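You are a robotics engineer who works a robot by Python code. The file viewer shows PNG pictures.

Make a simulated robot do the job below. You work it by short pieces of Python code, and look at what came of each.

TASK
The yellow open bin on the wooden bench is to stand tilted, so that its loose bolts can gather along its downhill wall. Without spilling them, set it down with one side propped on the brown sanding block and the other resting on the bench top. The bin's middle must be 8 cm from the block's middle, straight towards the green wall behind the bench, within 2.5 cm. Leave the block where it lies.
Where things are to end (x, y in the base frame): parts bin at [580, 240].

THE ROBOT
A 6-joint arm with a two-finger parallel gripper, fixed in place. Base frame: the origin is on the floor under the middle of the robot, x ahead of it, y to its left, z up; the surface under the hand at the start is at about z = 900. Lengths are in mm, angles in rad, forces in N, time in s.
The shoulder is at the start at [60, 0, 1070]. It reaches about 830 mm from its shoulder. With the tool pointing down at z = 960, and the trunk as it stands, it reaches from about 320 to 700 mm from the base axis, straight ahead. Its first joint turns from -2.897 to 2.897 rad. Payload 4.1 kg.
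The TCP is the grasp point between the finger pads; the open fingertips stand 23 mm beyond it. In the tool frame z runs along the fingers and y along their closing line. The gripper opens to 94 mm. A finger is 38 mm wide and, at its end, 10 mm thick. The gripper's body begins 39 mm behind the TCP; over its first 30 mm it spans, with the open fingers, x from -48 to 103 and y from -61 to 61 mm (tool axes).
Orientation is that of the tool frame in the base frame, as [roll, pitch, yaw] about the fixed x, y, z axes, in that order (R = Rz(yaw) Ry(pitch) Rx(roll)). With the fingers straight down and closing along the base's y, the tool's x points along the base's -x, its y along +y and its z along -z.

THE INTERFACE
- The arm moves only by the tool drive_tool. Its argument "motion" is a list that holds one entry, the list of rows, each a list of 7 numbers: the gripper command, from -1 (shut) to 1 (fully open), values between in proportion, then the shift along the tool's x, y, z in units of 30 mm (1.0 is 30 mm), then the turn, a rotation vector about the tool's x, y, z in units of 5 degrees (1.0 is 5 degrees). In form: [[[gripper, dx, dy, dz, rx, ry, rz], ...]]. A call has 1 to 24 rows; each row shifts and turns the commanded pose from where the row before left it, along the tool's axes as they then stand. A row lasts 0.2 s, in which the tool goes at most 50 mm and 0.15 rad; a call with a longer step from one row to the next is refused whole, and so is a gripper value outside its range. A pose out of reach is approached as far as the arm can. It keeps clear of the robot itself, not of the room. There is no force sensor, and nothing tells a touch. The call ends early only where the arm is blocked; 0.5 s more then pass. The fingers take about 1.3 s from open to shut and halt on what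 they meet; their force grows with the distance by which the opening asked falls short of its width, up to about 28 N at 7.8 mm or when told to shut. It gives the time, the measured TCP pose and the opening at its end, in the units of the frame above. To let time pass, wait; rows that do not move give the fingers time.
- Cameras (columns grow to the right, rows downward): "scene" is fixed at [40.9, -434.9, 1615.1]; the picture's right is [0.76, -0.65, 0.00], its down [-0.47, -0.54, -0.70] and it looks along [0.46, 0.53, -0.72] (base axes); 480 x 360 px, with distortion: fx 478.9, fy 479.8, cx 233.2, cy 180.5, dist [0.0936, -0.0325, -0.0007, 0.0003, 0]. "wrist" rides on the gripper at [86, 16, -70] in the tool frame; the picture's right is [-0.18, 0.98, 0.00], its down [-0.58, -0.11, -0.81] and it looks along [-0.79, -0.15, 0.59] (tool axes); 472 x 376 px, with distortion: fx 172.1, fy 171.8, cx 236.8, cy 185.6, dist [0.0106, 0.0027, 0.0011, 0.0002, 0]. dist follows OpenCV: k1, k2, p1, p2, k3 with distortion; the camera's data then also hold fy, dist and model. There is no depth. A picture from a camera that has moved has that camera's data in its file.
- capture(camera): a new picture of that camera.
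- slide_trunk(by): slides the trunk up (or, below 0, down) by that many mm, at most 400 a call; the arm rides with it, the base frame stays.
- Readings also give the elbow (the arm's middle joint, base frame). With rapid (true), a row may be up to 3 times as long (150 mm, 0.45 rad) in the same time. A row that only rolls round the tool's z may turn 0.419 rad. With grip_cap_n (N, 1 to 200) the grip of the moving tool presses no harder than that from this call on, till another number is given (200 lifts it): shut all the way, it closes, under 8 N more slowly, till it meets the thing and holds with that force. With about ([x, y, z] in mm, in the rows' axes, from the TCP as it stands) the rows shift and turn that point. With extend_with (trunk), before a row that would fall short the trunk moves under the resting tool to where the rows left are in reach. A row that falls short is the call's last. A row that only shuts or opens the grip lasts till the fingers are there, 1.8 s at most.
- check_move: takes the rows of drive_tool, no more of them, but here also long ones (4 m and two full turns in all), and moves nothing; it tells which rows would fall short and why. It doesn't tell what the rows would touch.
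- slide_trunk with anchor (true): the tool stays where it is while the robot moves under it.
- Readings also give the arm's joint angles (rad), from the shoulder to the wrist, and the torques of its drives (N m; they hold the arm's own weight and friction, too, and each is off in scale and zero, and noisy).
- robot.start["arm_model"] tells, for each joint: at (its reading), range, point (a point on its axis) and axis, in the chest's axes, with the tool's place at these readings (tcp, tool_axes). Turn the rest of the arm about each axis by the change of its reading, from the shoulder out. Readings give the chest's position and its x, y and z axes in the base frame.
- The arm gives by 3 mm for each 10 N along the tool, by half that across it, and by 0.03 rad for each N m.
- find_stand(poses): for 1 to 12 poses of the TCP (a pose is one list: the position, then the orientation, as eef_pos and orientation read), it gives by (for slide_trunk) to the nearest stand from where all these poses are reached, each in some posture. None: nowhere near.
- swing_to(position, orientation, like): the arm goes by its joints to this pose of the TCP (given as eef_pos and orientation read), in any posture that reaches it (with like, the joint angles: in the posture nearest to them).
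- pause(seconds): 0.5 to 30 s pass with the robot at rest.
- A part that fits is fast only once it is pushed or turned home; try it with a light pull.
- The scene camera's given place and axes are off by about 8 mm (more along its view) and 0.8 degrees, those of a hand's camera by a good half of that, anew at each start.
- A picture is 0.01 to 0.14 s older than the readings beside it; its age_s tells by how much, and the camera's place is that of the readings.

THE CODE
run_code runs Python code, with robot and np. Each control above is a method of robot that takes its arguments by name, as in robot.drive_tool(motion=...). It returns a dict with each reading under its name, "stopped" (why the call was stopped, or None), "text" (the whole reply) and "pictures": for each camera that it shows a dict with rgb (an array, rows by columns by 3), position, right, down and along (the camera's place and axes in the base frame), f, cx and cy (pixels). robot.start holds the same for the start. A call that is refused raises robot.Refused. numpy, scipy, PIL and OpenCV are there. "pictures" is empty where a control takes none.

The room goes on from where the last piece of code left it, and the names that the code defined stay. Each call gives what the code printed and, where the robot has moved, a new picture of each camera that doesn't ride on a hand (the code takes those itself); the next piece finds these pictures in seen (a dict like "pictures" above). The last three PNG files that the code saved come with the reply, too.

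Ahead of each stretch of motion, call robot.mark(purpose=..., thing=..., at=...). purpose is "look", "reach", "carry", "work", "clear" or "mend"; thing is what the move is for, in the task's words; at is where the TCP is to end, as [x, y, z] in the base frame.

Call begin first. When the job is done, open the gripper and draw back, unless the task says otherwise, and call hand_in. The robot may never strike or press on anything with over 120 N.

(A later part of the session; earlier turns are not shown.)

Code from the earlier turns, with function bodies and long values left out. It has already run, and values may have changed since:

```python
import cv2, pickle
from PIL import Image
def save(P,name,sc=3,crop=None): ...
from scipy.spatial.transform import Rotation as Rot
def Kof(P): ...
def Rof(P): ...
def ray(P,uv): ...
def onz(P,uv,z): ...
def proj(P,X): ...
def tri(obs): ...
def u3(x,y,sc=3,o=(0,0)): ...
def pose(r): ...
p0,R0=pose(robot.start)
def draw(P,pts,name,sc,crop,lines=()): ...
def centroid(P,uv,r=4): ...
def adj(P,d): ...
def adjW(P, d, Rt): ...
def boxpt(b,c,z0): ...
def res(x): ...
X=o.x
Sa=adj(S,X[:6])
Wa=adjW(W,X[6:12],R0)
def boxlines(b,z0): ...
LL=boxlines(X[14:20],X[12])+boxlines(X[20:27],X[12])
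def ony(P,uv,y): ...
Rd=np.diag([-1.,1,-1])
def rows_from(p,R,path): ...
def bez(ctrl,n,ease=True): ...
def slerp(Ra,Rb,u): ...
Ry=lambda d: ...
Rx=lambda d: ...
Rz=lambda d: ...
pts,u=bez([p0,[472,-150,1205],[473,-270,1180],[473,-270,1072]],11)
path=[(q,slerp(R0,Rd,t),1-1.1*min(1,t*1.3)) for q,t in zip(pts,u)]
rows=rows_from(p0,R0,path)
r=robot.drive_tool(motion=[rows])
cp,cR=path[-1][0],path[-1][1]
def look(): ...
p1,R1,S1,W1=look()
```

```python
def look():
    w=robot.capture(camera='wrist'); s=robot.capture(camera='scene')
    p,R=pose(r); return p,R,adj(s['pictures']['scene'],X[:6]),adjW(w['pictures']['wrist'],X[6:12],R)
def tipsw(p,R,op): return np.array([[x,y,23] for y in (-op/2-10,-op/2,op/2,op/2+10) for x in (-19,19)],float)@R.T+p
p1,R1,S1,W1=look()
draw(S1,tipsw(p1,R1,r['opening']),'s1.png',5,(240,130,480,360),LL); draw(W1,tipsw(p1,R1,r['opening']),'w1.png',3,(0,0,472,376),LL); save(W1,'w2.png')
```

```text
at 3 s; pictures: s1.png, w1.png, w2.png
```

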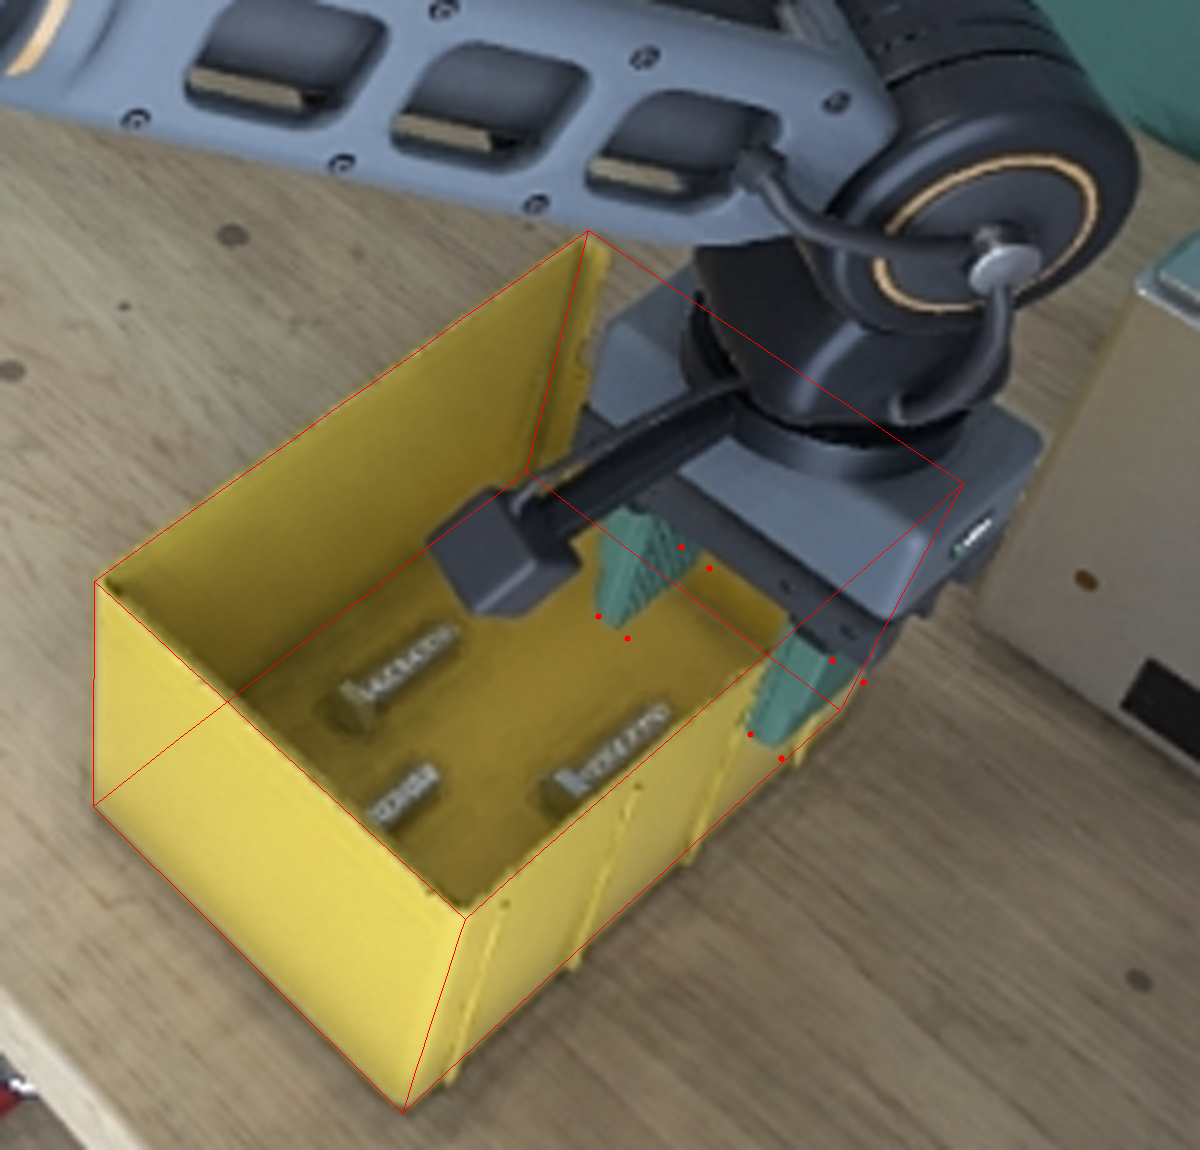

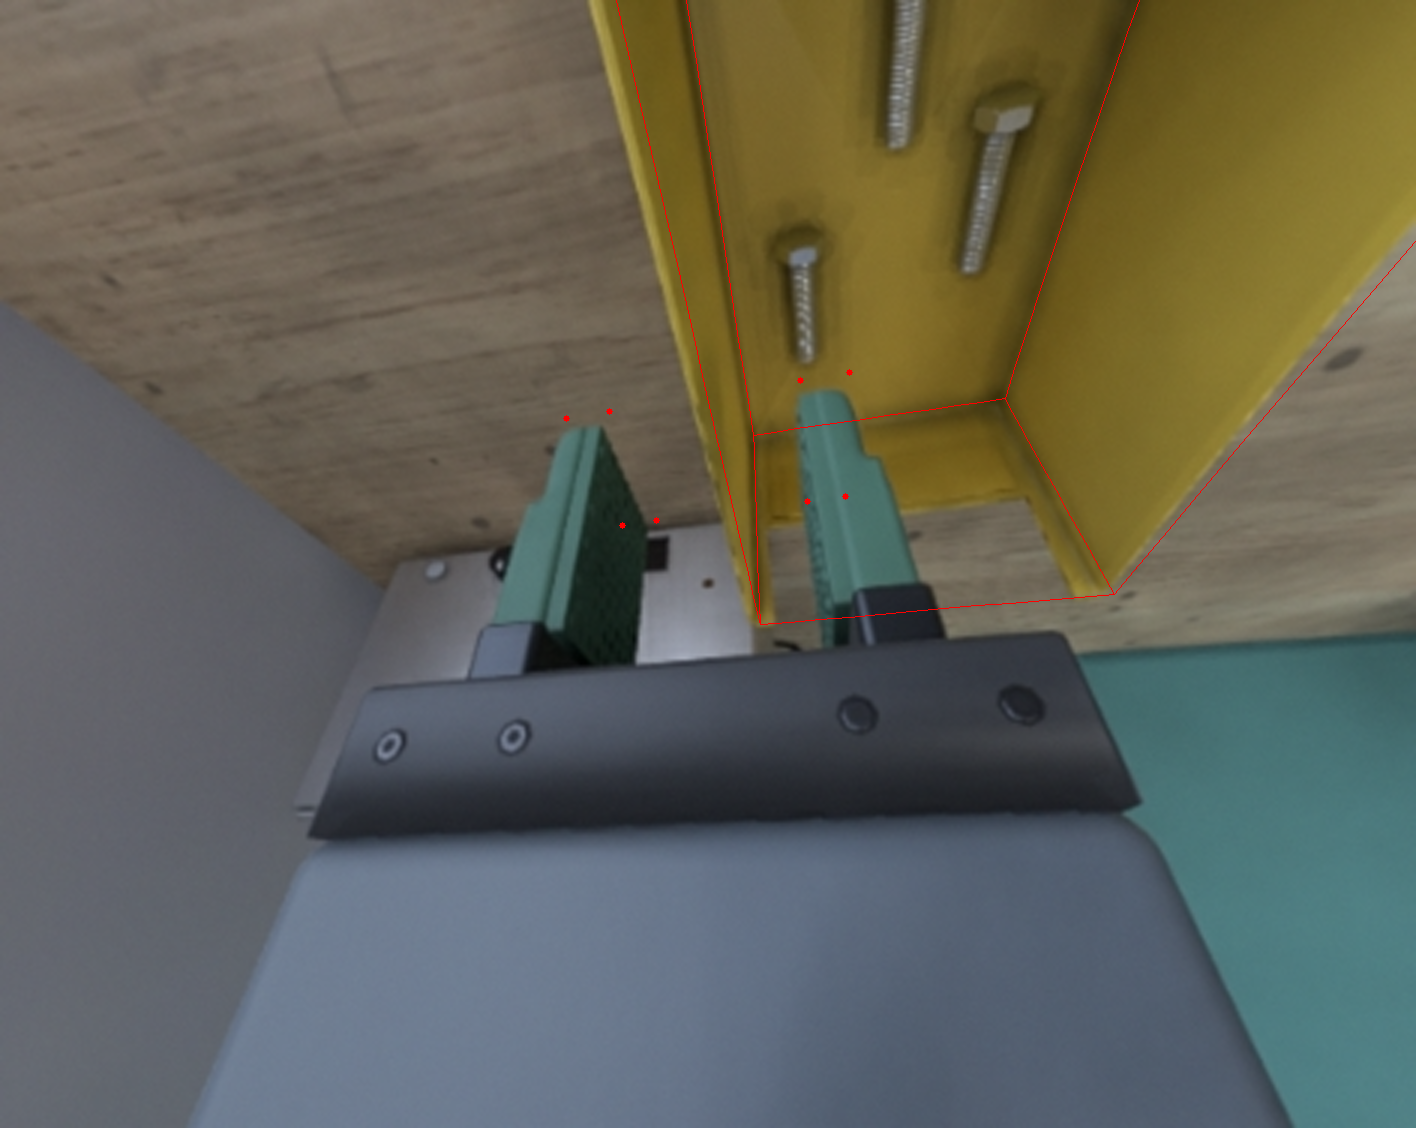

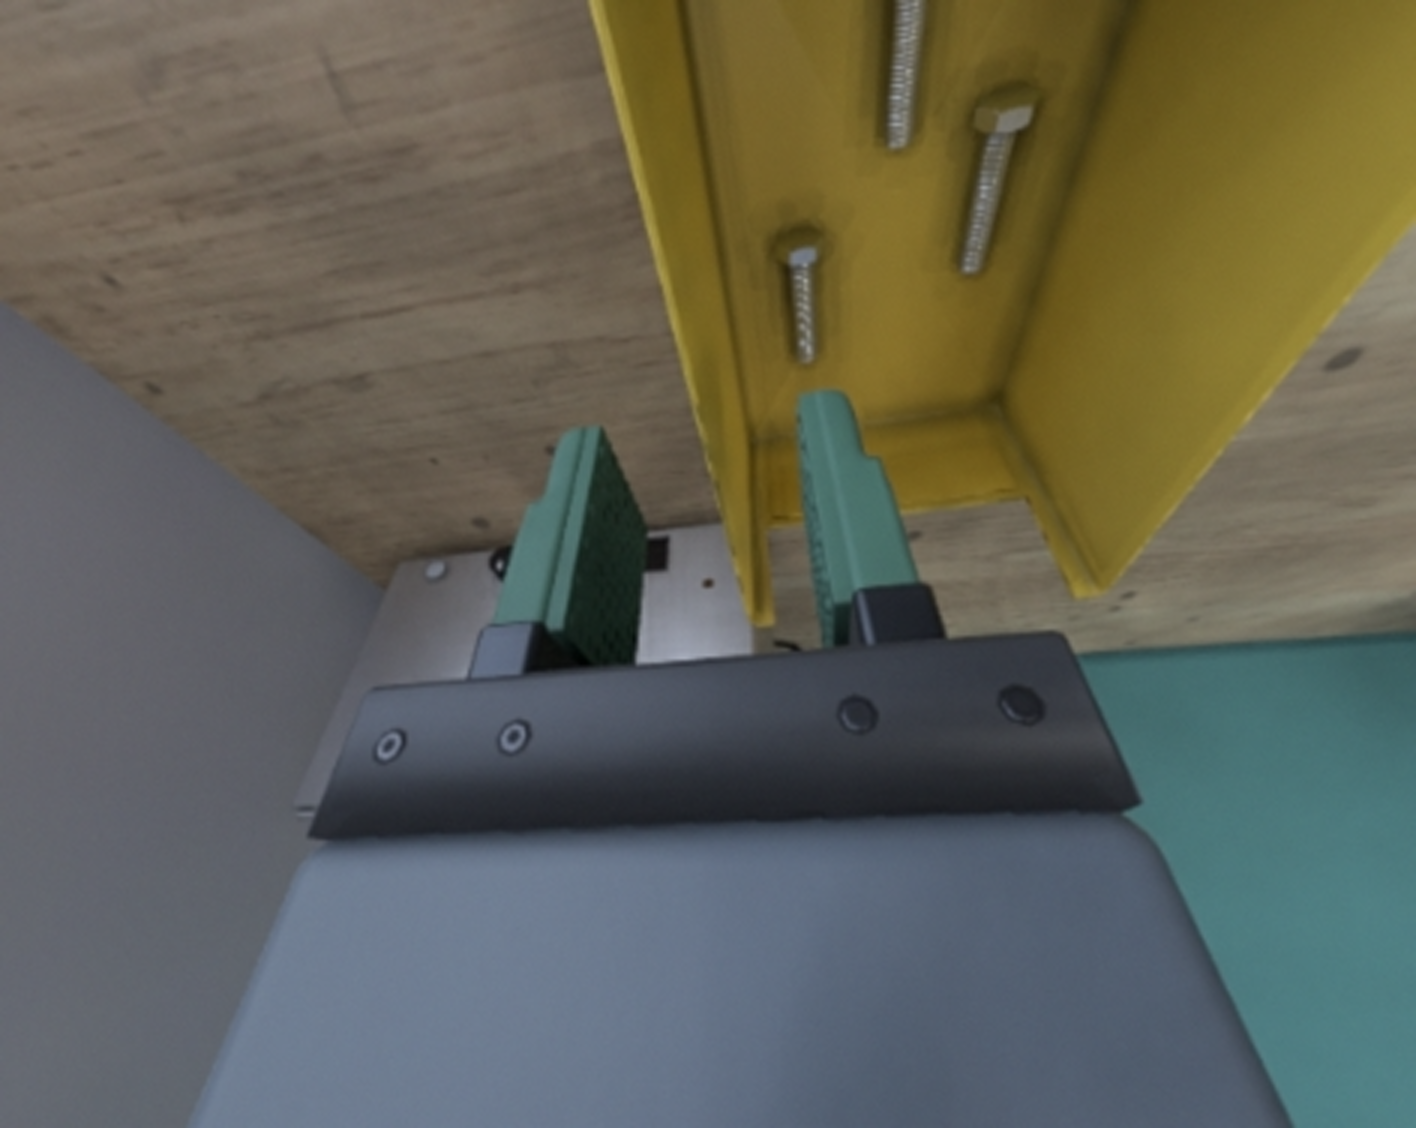

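```python
for uv in [(589,2),(603,2),(636,200),(645,200),(692,410),(752,615),(1410,225),(1230,440),(1112,585)]: print(uv,onz(W1,u3(*uv),1025))
for uv in [(683,2),(715,220),(750,440),(1130,2),(1003,402)]: print(uv,onz(W1,u3(*uv),903))
print(tri([(Sa,u3(670,225,6,(245,165))),(W1,u3(1027,498))]))
print(tri([(Sa,u3(515,550,6,(245,165))),(W1,u3(971,270))]))
print(tri([(Sa,u3(770,645,6,(245,165))),(W1,u3(806,360))]))
print(tri([(Sa,u3(1185,614)),(W1,u3(915,537)),(Wa,u3(575,459))]))
print(tri([(Sa,u3(859,531)),(W1,u3(1343,358)),(Wa,u3(757,320))]))
print(tri([(Sa,u3(700,88,6,(245,165))),(W1,u3(1075,596))]))
print(tri([(Sa,u3(1087,352,6,(245,165))),(W1,u3(773,624))]))
```

```text
(589, 2) [ 398.024 -276.671 1025.   ]
(603, 2) [ 398.41  -274.565 1025.   ]
(636, 200) [ 424.341 -277.512 1025.   ]
(645, 200) [ 424.662 -275.787 1025.   ]
(692, 410) [ 475.05  -277.479 1025.   ]
(752, 615) [ 589.754 -275.083 1025.   ]
(1410, 225) [ 458.549 -127.872 1025.   ]
(1230, 440) [ 514.367 -128.007 1025.   ]
(1112, 585) [ 591.938 -128.118 1025.   ]
(683, 2) [ 414.542 -269.789  903.   ]
(715, 220) [ 475.946 -270.737  903.   ]
(750, 440) [ 594.775 -271.184  903.   ]
(1130, 2) [ 441.594 -132.784  903.   ]
(1003, 402) [ 593.825 -130.907  903.   ]
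(array([ 592.765, -141.388,  973.227]), [array([0.6, 0.1]), array([ 0.8, -0.4])])
(array([ 531.803, -152.17 ,  874.989]), [array([0.1, 0.1]), array([ 0.2, -0. ])])
(array([ 531.206, -238.009,  924.523]), [array([ 0.7, -0.6]), array([ 0. , -1.2])])
(array([ 708.195, -161.101,  901.09 ]), [array([ 0.8, -0.2]), array([ 0.8, -1.2]), array([-0.2,  0.5])])
(array([600.523,  33.598, 898.654]), [array([0.7, 0.2]), array([ 1.3, -0.9]), array([0.2, 0.2])])
(array([ 597.712, -137.384, 1024.74 ]), [array([1.3, 0.3]), array([ 2.1, -0.7])])
(array([ 588.217, -265.256, 1031.975]), [array([0.2, 0.6]), array([0.6, 0.4])])
at 3 s; pictures: none, as the robot has not moved
```

```python
robot.mark(purpose='reach',thing='yellow parts bin',at=[473,-275,1000])
Rg=Rx(1.5)@Rd
pts,u=bez([cp,[473,-276,1055],[473,-276,1030],[473,-275,1000]],5)
path=[(q,slerp(cR,Rg,min(1,t*1.5)),g) for q,t,g in zip(pts,u,[-0.1,-0.1,-0.2,-0.35,-0.5])]
rows=rows_from(cp,cR,path)+[[-1,0,0,0,0,0,0]]
r=robot.drive_tool(motion=[rows]); print(r['text'])
cp,cR=path[-1][0],path[-1][1]
p2,R2,S2,W2=look(); tq2=np.array(r['joint torques'])
draw(S2,tipsw(p2,R2,r['opening']),'s1.png',5,(240,130,480,360),LL); draw(W2,[],'w1.png',3,(0,0,472,376),LL)
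```

```text
t: 4.8
eef_pos: [473.4, -275.1, 999.2]
orientation: [3.118, 0.001, -3.14]
opening: 3.1
joint angles: [0.595, 0.539, 0.0, 1.574, 0.024, 1.04, -0.611]
joint torques: [-0.02, -18.34, 0.65, -7.17, 0.0, 0.07, 0.18]
elbow: [215.2, -105.8, 1320.4]
joints allow a turn about the tool's z of: [3.491, -2.269]
trunk travel left (down, up): [-500.0, 90.0]
chest position: [-0.9, -0.9, 1069.0]
chest axes: [[1.0, 0.0, 0.0], [0.0, 1.0, 0.0], [0.0, 0.0, 1.0]]
Traceback (most recent call last):
  File "code10", line 10, in <module>
    draw(S2,tipsw(p2,R2,r['opening']),'s1.png',5,(240,130,480,360),LL); draw(W2,[],'w1.png',3,(0,0,472,376),LL)
                                                                        ~~~~^^^^^^^^^^^^^^^^^^^^^^^^^^^^^^^^^^^
  File "code3", line 13, in draw
    for i in range(11): cv2.line(a,f(q[i]),f(q[i+1]),(255,0,0),1)
                        ~~~~~~~~^^^^^^^^^^^^^^^^^^^^^^^^^^^^^^^^^
cv2.error: OpenCV(4.12.0) :-1: error: (-5:Bad argument) in function 'line'
> Overload resolution failed:
>  - Can't parse 'pt2'. Sequence item with index 0 has a wrong type
>  - Can't parse 'pt2'. Sequence item with index 0 has a wrong type
at 5 s; pictures: scene, s1.png
```

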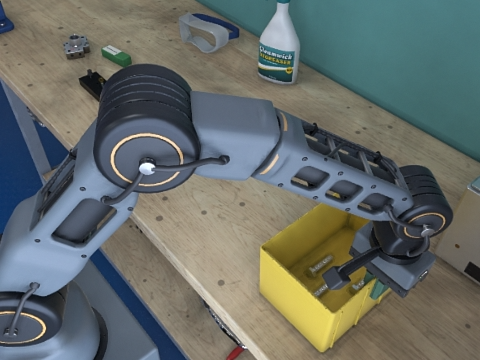

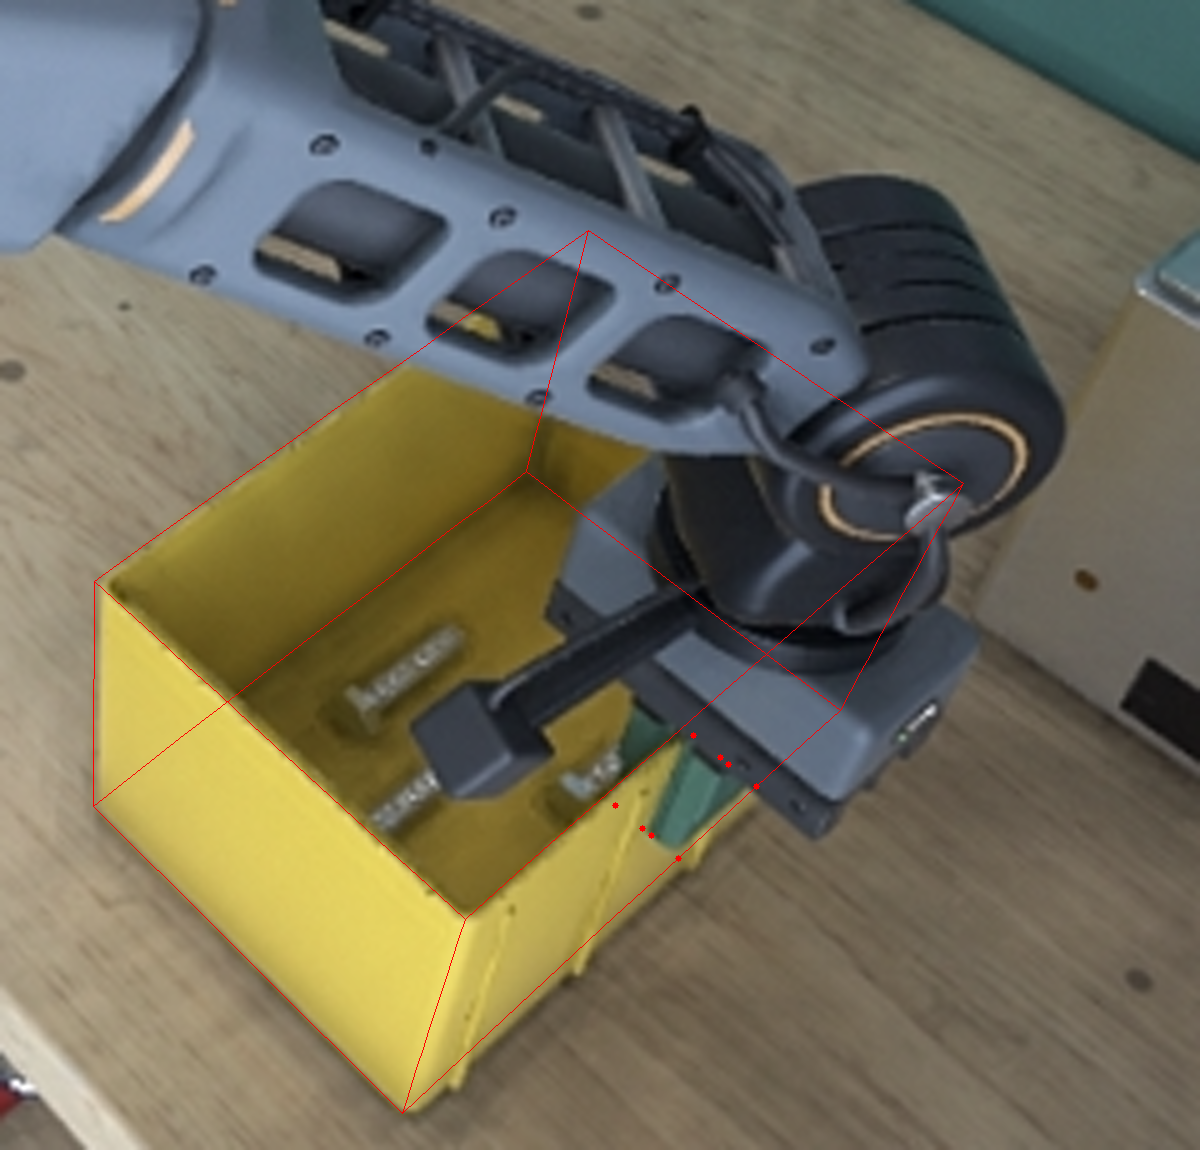

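```python
def draw(P,pts,name,sc,crop,lines=()):
    a=P['rgb'][crop[1]:crop[3],crop[0]:crop[2]]
    a=cv2.resize(a,None,fx=sc,fy=sc,interpolation=cv2.INTER_CUBIC)
    f=lambda uv:tuple(int(round(v)) for v in np.clip((uv-np.array(crop[:2])+.5)*sc-.5,-1e4,1e4))
    if len(pts):
        for uv in proj(P,pts): cv2.circle(a,f(uv),3,(255,0,0),-1)
    for A,B in lines:
        Z=np.linspace(A,B,30); c=(Z-P['position'])@Rof(P).T; ok=(c[:,2]>0)&(np.hypot(c[:,0],c[:,1])<2.2*c[:,2])
        q=proj(P,Z)
        for i in range(29):
            if ok[i] and ok[i+1]: cv2.line(a,f(q[i]),f(q[i+1]),(255,0,0),1)
    Image.fromarray(a).save(name)
binb=np.array([480.5,-203.5,0,235,150,125,3.5])
BL=boxlines(binb,900)
draw(W2,[],'w1.png',3,(0,0,472,376),BL); draw(S2,[],'s1.png',5,(240,130,480,360),BL)
```

```text
at 5 s; pictures: w1.png, s1.png
```

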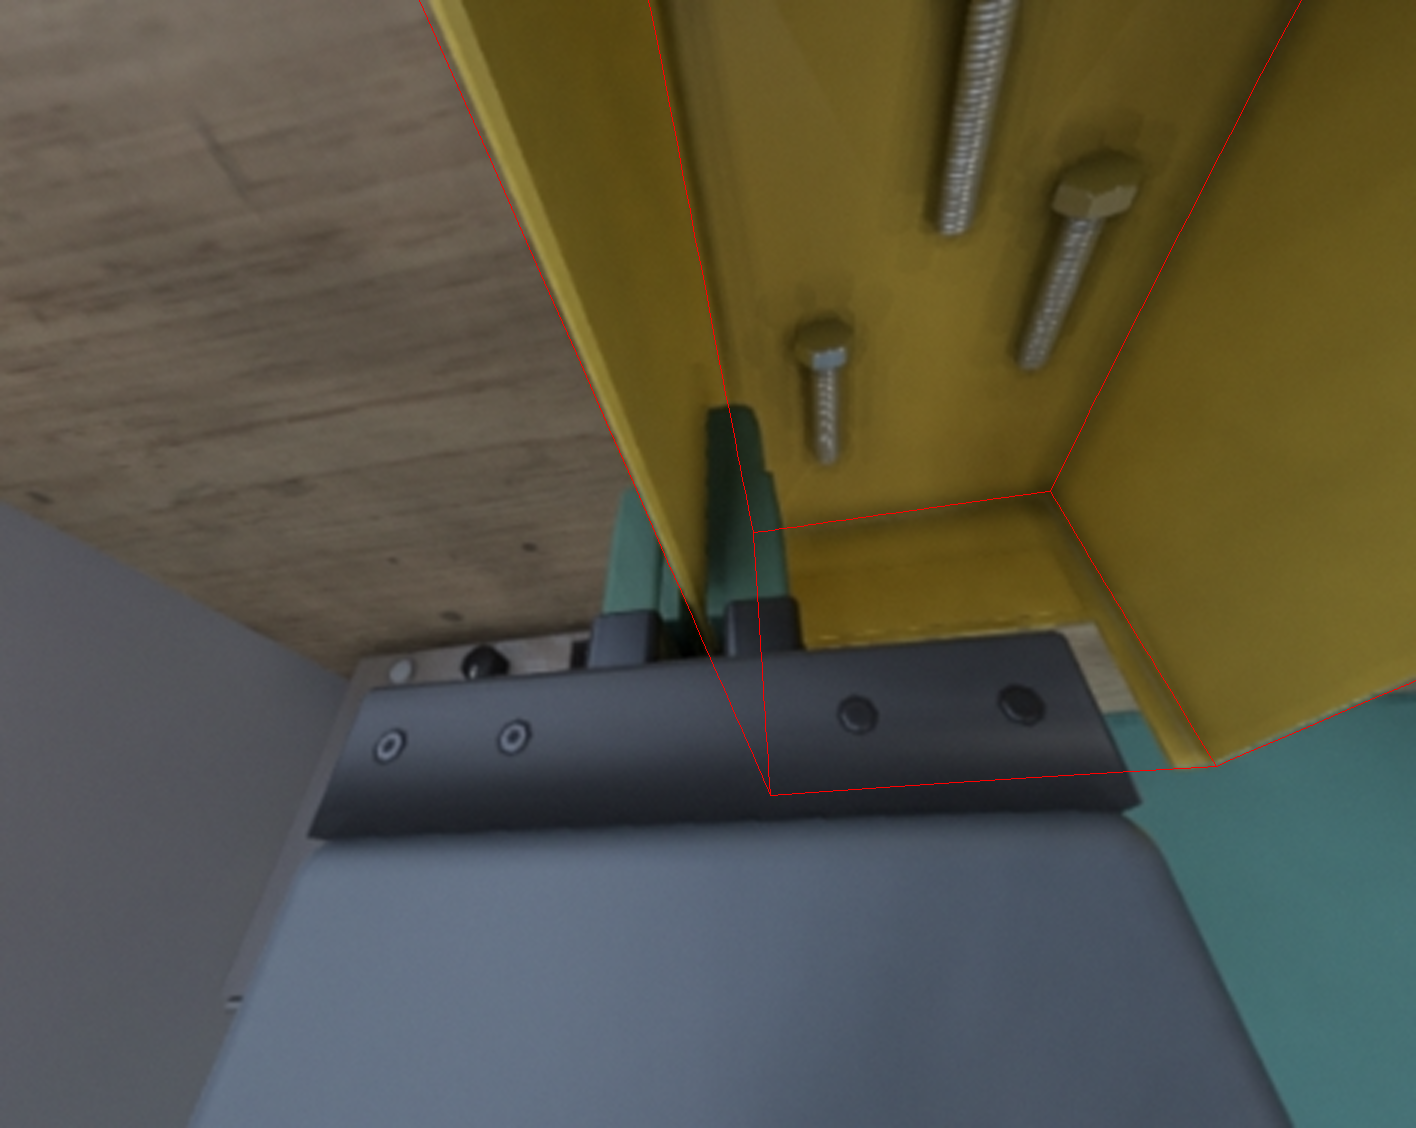

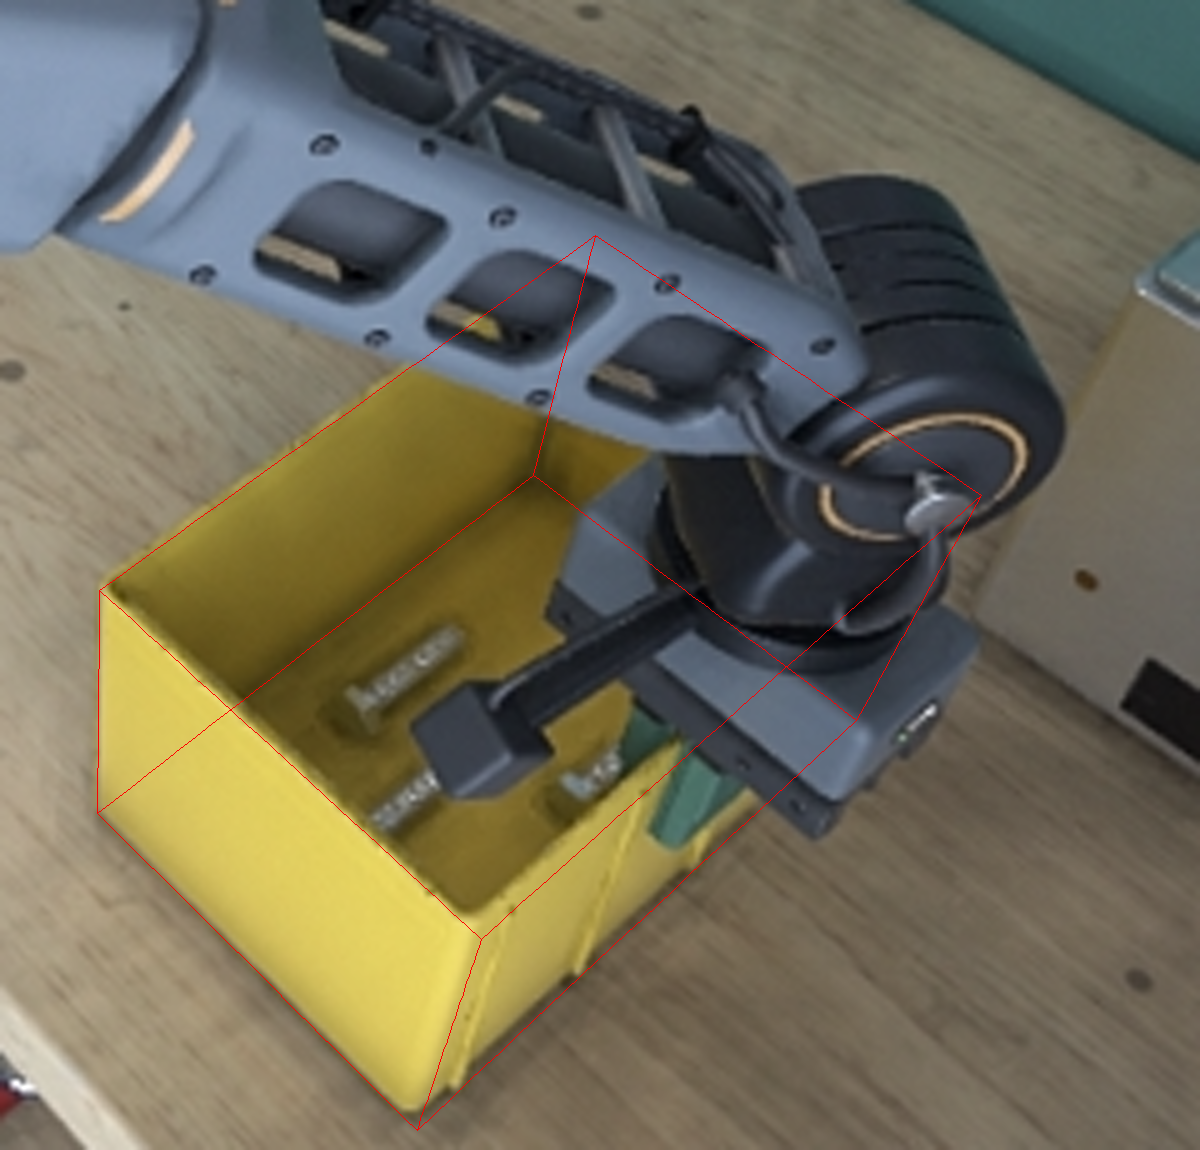

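```python
robot.mark(purpose='carry',thing='yellow parts bin',at=[584,167,1017])
pts,u=bez([cp,[473,-275,1045],[476,-262,1062],[484,-228,1066]],6)
path=[(q,cR,-1) for q in pts]
r=robot.drive_tool(motion=[rows_from(cp,cR,path)]); print(r['text'])
cp,cR=path[-1][0],path[-1][1]
p3,R3,S3,W3=look()
def moved(lines,pa,Ra,pb,Rb): return [tuple(pb+Rb@Ra.T@(q-pa) for q in l) for l in lines]
B3=moved(BL,p2,R2,p3,R3)
draw(W3,[],'w1.png',3,(0,0,472,376),B3); draw(S3,[],'s1.png',5,(240,100,480,330),B3)
```

```text
t: 6.5
eef_pos: [483.7, -229.0, 1065.9]
orientation: [3.125, 0.002, -3.139]
opening: 3.1
joint angles: [0.501, 0.412, 0.0, 1.562, 0.017, 1.175, -0.51]
joint torques: [0.28, -18.85, 0.87, -8.96, 0.32, 0.25, 0.1]
elbow: [200.3, -78.2, 1341.5]
joints allow a turn about the tool's z of: [3.491, -2.443]
trunk travel left (down, up): [-500.0, 90.0]
chest position: [-0.7, -1.0, 1069.0]
chest axes: [[1.0, 0.0, -0.0002], [0.0, 1.0, 0.0001], [0.0002, -0.0001, 1.0]]
at 6 s; pictures: scene, w1.png, s1.png
```

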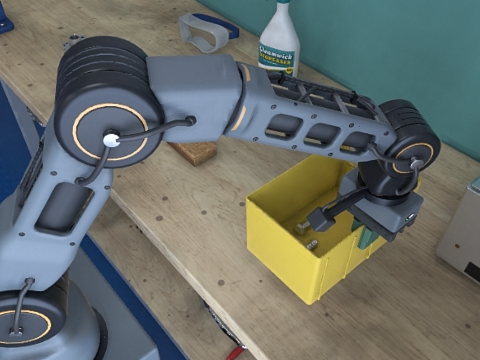

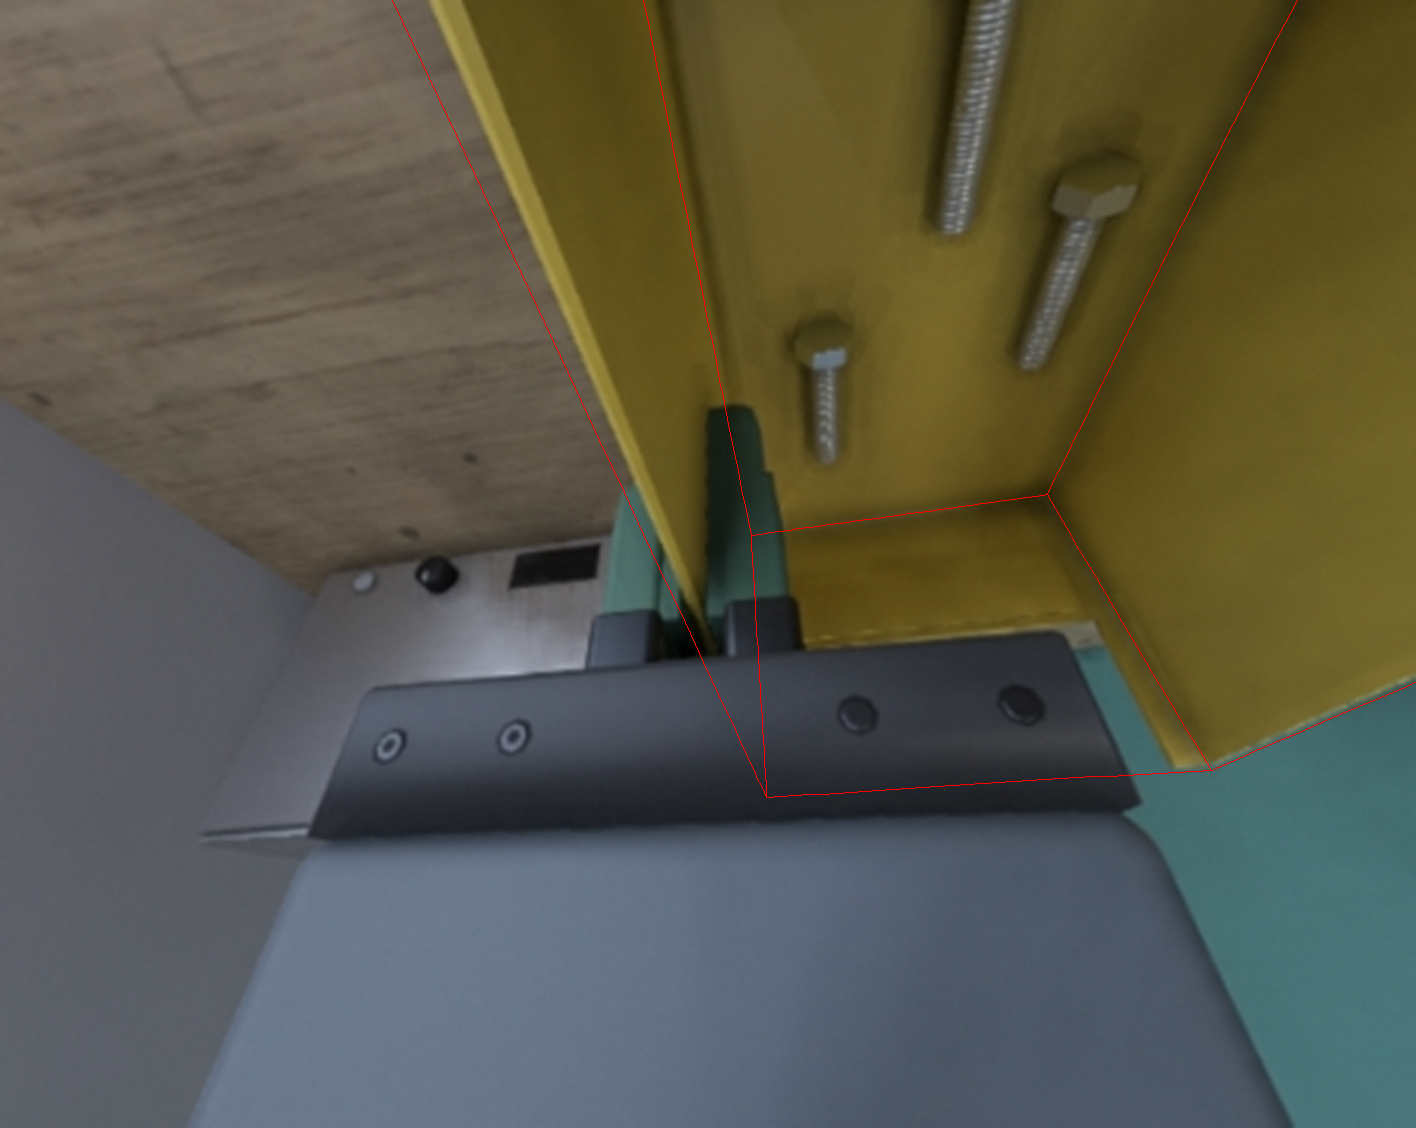

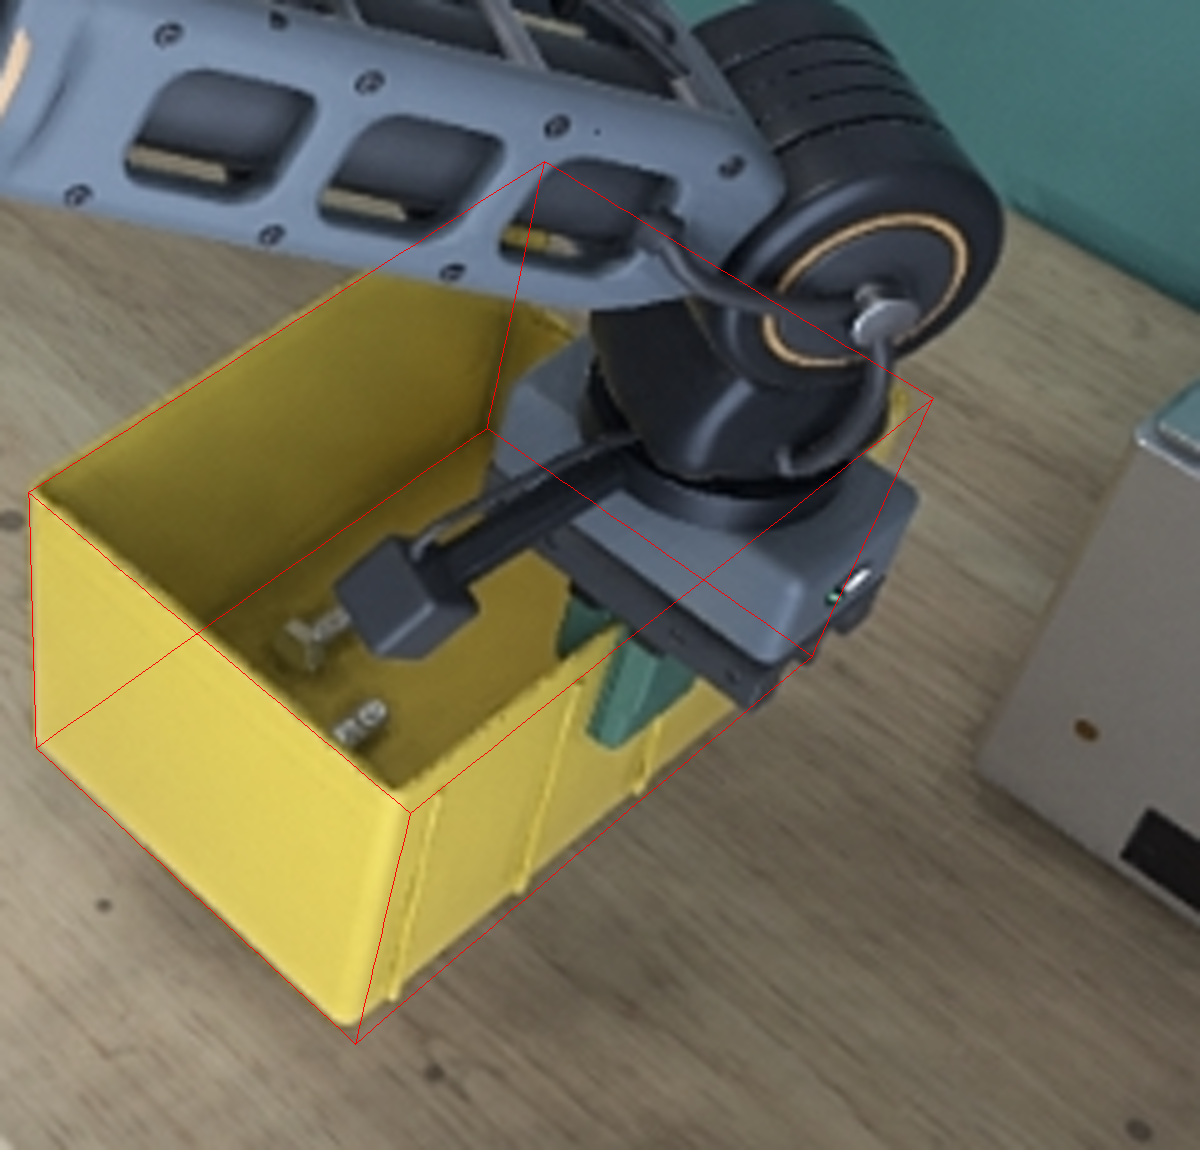

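```python
robot.mark(purpose='carry',thing='yellow parts bin',at=[584,167,1017])
Rf=Ry(9.1)@Rx(1.7)@Rd
pts,u=bez([cp,[515,-80,1072],[584.5,150,1080],[584.5,167.4,1068],[584.5,167.4,1037]],16)
path=[(q,slerp(cR,Rf,np.clip((t-0.25)/0.7,0,1)),-1) for q,t in zip(pts,u)]
rows=rows_from(cp,cR,path); print(pts)
c=robot.check_move(motion=[rows])['text']; print(c)
if 'every row' in c:
    r=robot.drive_tool(motion=[rows]); print(r['text'])
    cp,cR=path[-1][0],path[-1][1]
    p4,R4,S4,W4=look()
    B4=moved(BL,p2,R2,p4,R4); KL=boxlines(X[14:20],900.5)
    draw(W4,[],'w1.png',3,(0,0,472,376),B4+KL); draw(S4,[],'s1.png',6,(130,20,340,210),B4+KL)
```

```text
[[ 485.462 -221.101 1066.279]
 [ 488.764 -206.011 1066.879]
 [ 494.082 -182.769 1067.776]
 [ 501.477 -151.889 1068.903]
 [ 509.586 -119.296 1069.989]
 [ 517.912  -86.754 1070.94 ]
 [ 526.401  -54.249 1071.717]
 [ 535.009  -21.771 1072.265]
 [ 543.702   10.688 1072.502]
 [ 552.441   43.135 1072.291]
 [ 561.182   75.568 1071.384]
 [ 569.847  107.961 1069.24 ]
 [ 577.733  138.142 1064.692]
 [ 582.907  159.277 1056.176]
 [ 584.45   166.921 1043.695]
 [ 584.5    167.4   1037.   ]]
every row is in reach
t: 10.1
eef_pos: [585.2, 168.8, 1034.7]
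orientation: [3.109, -0.155, -3.139]
opening: 3.1
joint angles: [-0.288, 0.761, 0.0, 1.094, 0.077, 1.424, 0.272]
joint torques: [0.38, -23.38, 0.53, -9.11, 0.53, 0.33, 0.08]
elbow: [291.8, 68.2, 1270.2]
joints allow a turn about the tool's z of: [2.618, -3.142]
trunk travel left (down, up): [-500.0, 90.0]
chest position: [-0.5, -0.7, 1069.0]
chest axes: [[1.0, 0.0, -0.0004], [0.0, 1.0, -0.0003], [0.0004, 0.0003, 1.0]]
at 10 s; pictures: scene, w1.png, s1.png
```

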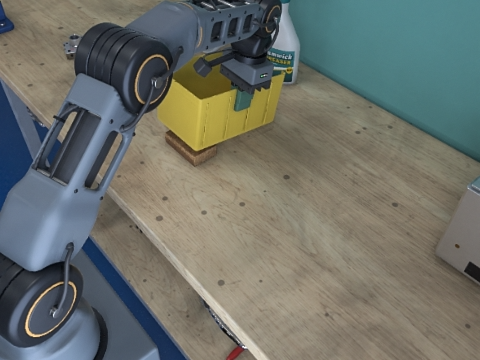

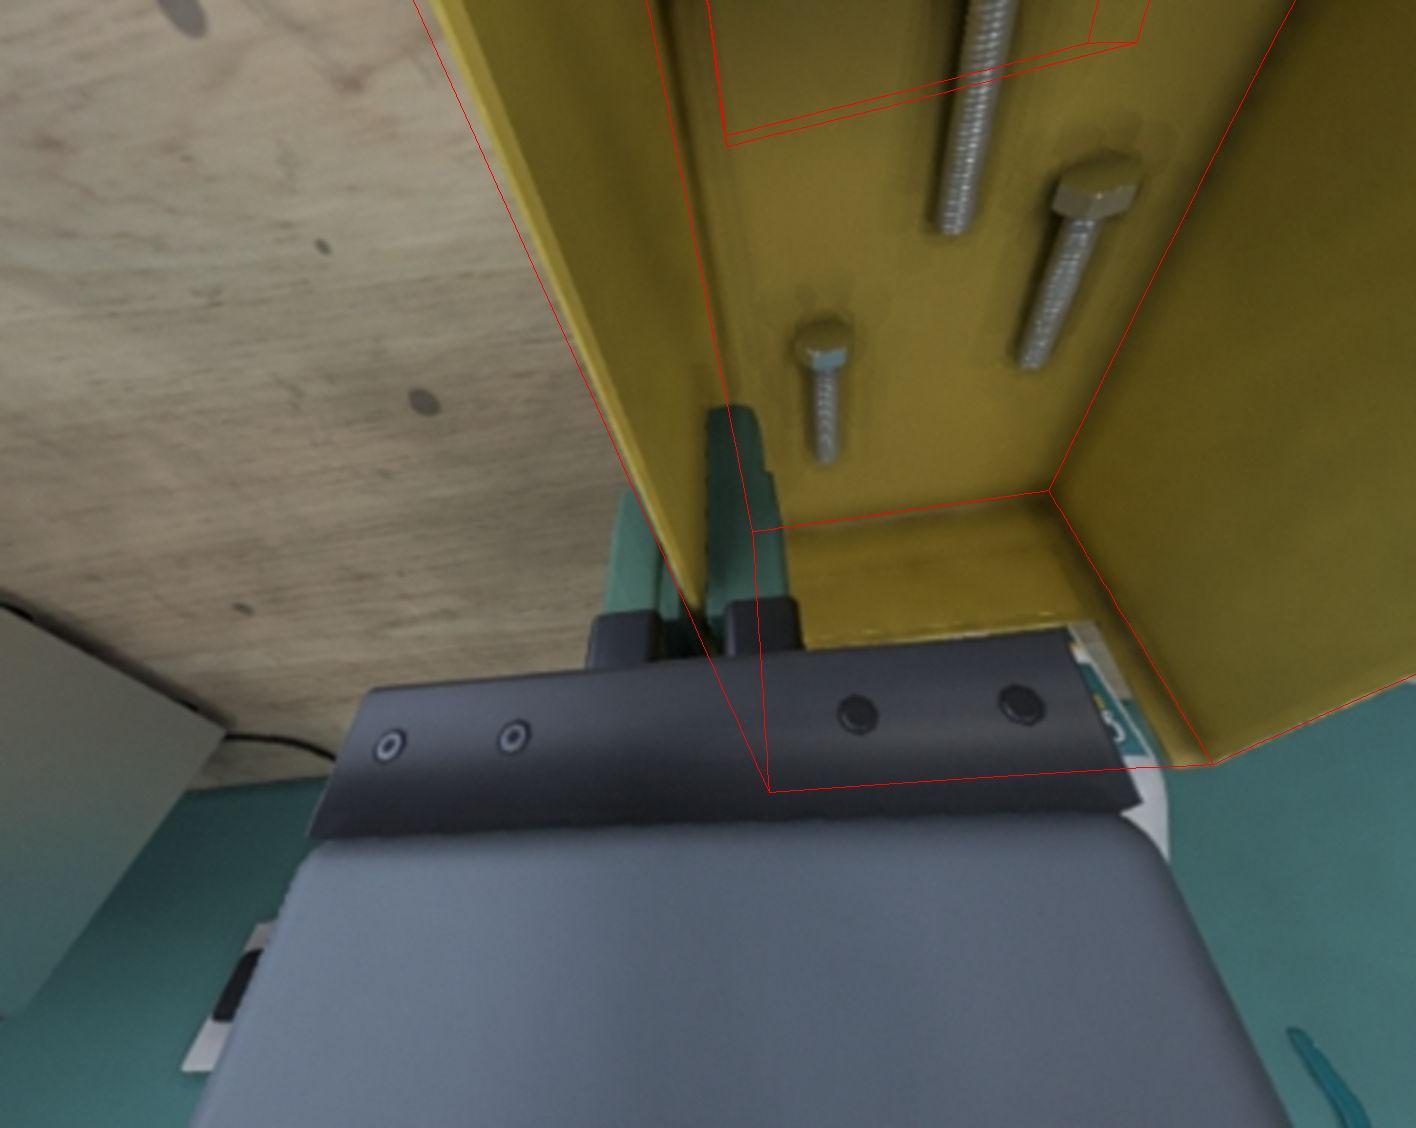

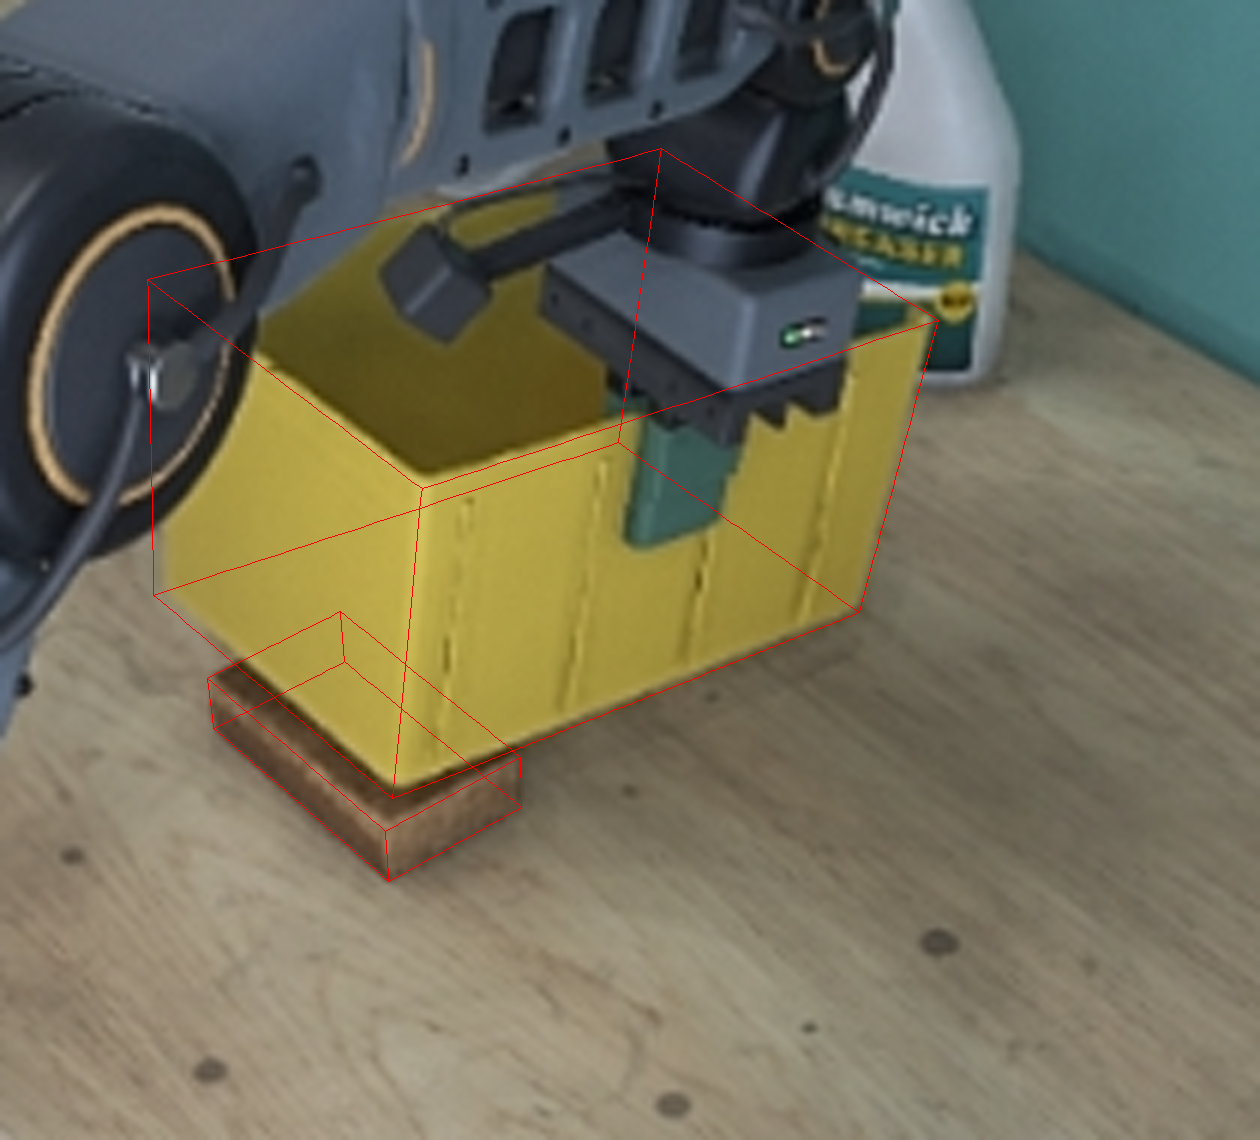

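```python
print(np.degrees(Rot.from_matrix(R4@R2.T).as_rotvec()), p4+R4@R2.T@(np.array([480.5,-203,900])-p2))
robot.mark(purpose='carry',thing='yellow parts bin',at=[584,167,1016.5])
Rf2=Ry(9.1)@Rx(1.35)@Rd
path=[(np.array([584.5-0.5*t,167.4-1.0*t,z]),slerp(cR,Rf2,t),-1) for z,t in [(1032,.4),(1026,.8),(1021.5,1),(1018.5,1),(1016.5,1)]]
tq4=np.array(r['joint torques'])
r=robot.drive_tool(motion=[rows_from(cp,cR,path)]); print(r['text'])
cp,cR=path[-1][0],path[-1][1]
p5,R5,S5,W5=look()
print(np.degrees(Rot.from_matrix(R5@R2.T).as_rotvec()), p5+R5@R2.T@(np.array([480.5,-203,900])-p2))
B5=moved(BL,p2,R2,p5,R5)
draw(W5,[],'w1.png',3,(0,0,472,376),B5); save(S5,'s1.png',6,(130,20,340,210))
```

```text
[0.496 8.939 0.017] [576.826 241.757 936.229]
t: 11.5
eef_pos: [584.0, 166.7, 1020.3]
orientation: [3.112, -0.164, -3.141]
opening: 3.1
joint angles: [-0.283, 0.78, 0.0, 1.112, 0.075, 1.4, 0.269]
joint torques: [-0.48, -17.92, 0.86, -5.33, 0.34, -0.07, 0.05]
elbow: [294.5, 71.2, 1265.2]
joints allow a turn about the tool's z of: [2.618, -3.142]
trunk travel left (down, up): [-500.0, 90.0]
chest position: [-1.1, -0.9, 1069.2]
chest axes: [[1.0, -0.0002, 0.0003], [0.0002, 1.0, 0.0], [-0.0003, 0.0, 1.0]]
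[ 0.333  9.454 -0.085] [574.851 239.377 921.691]
at 12 s; pictures: scene, w1.png, s1.png
```

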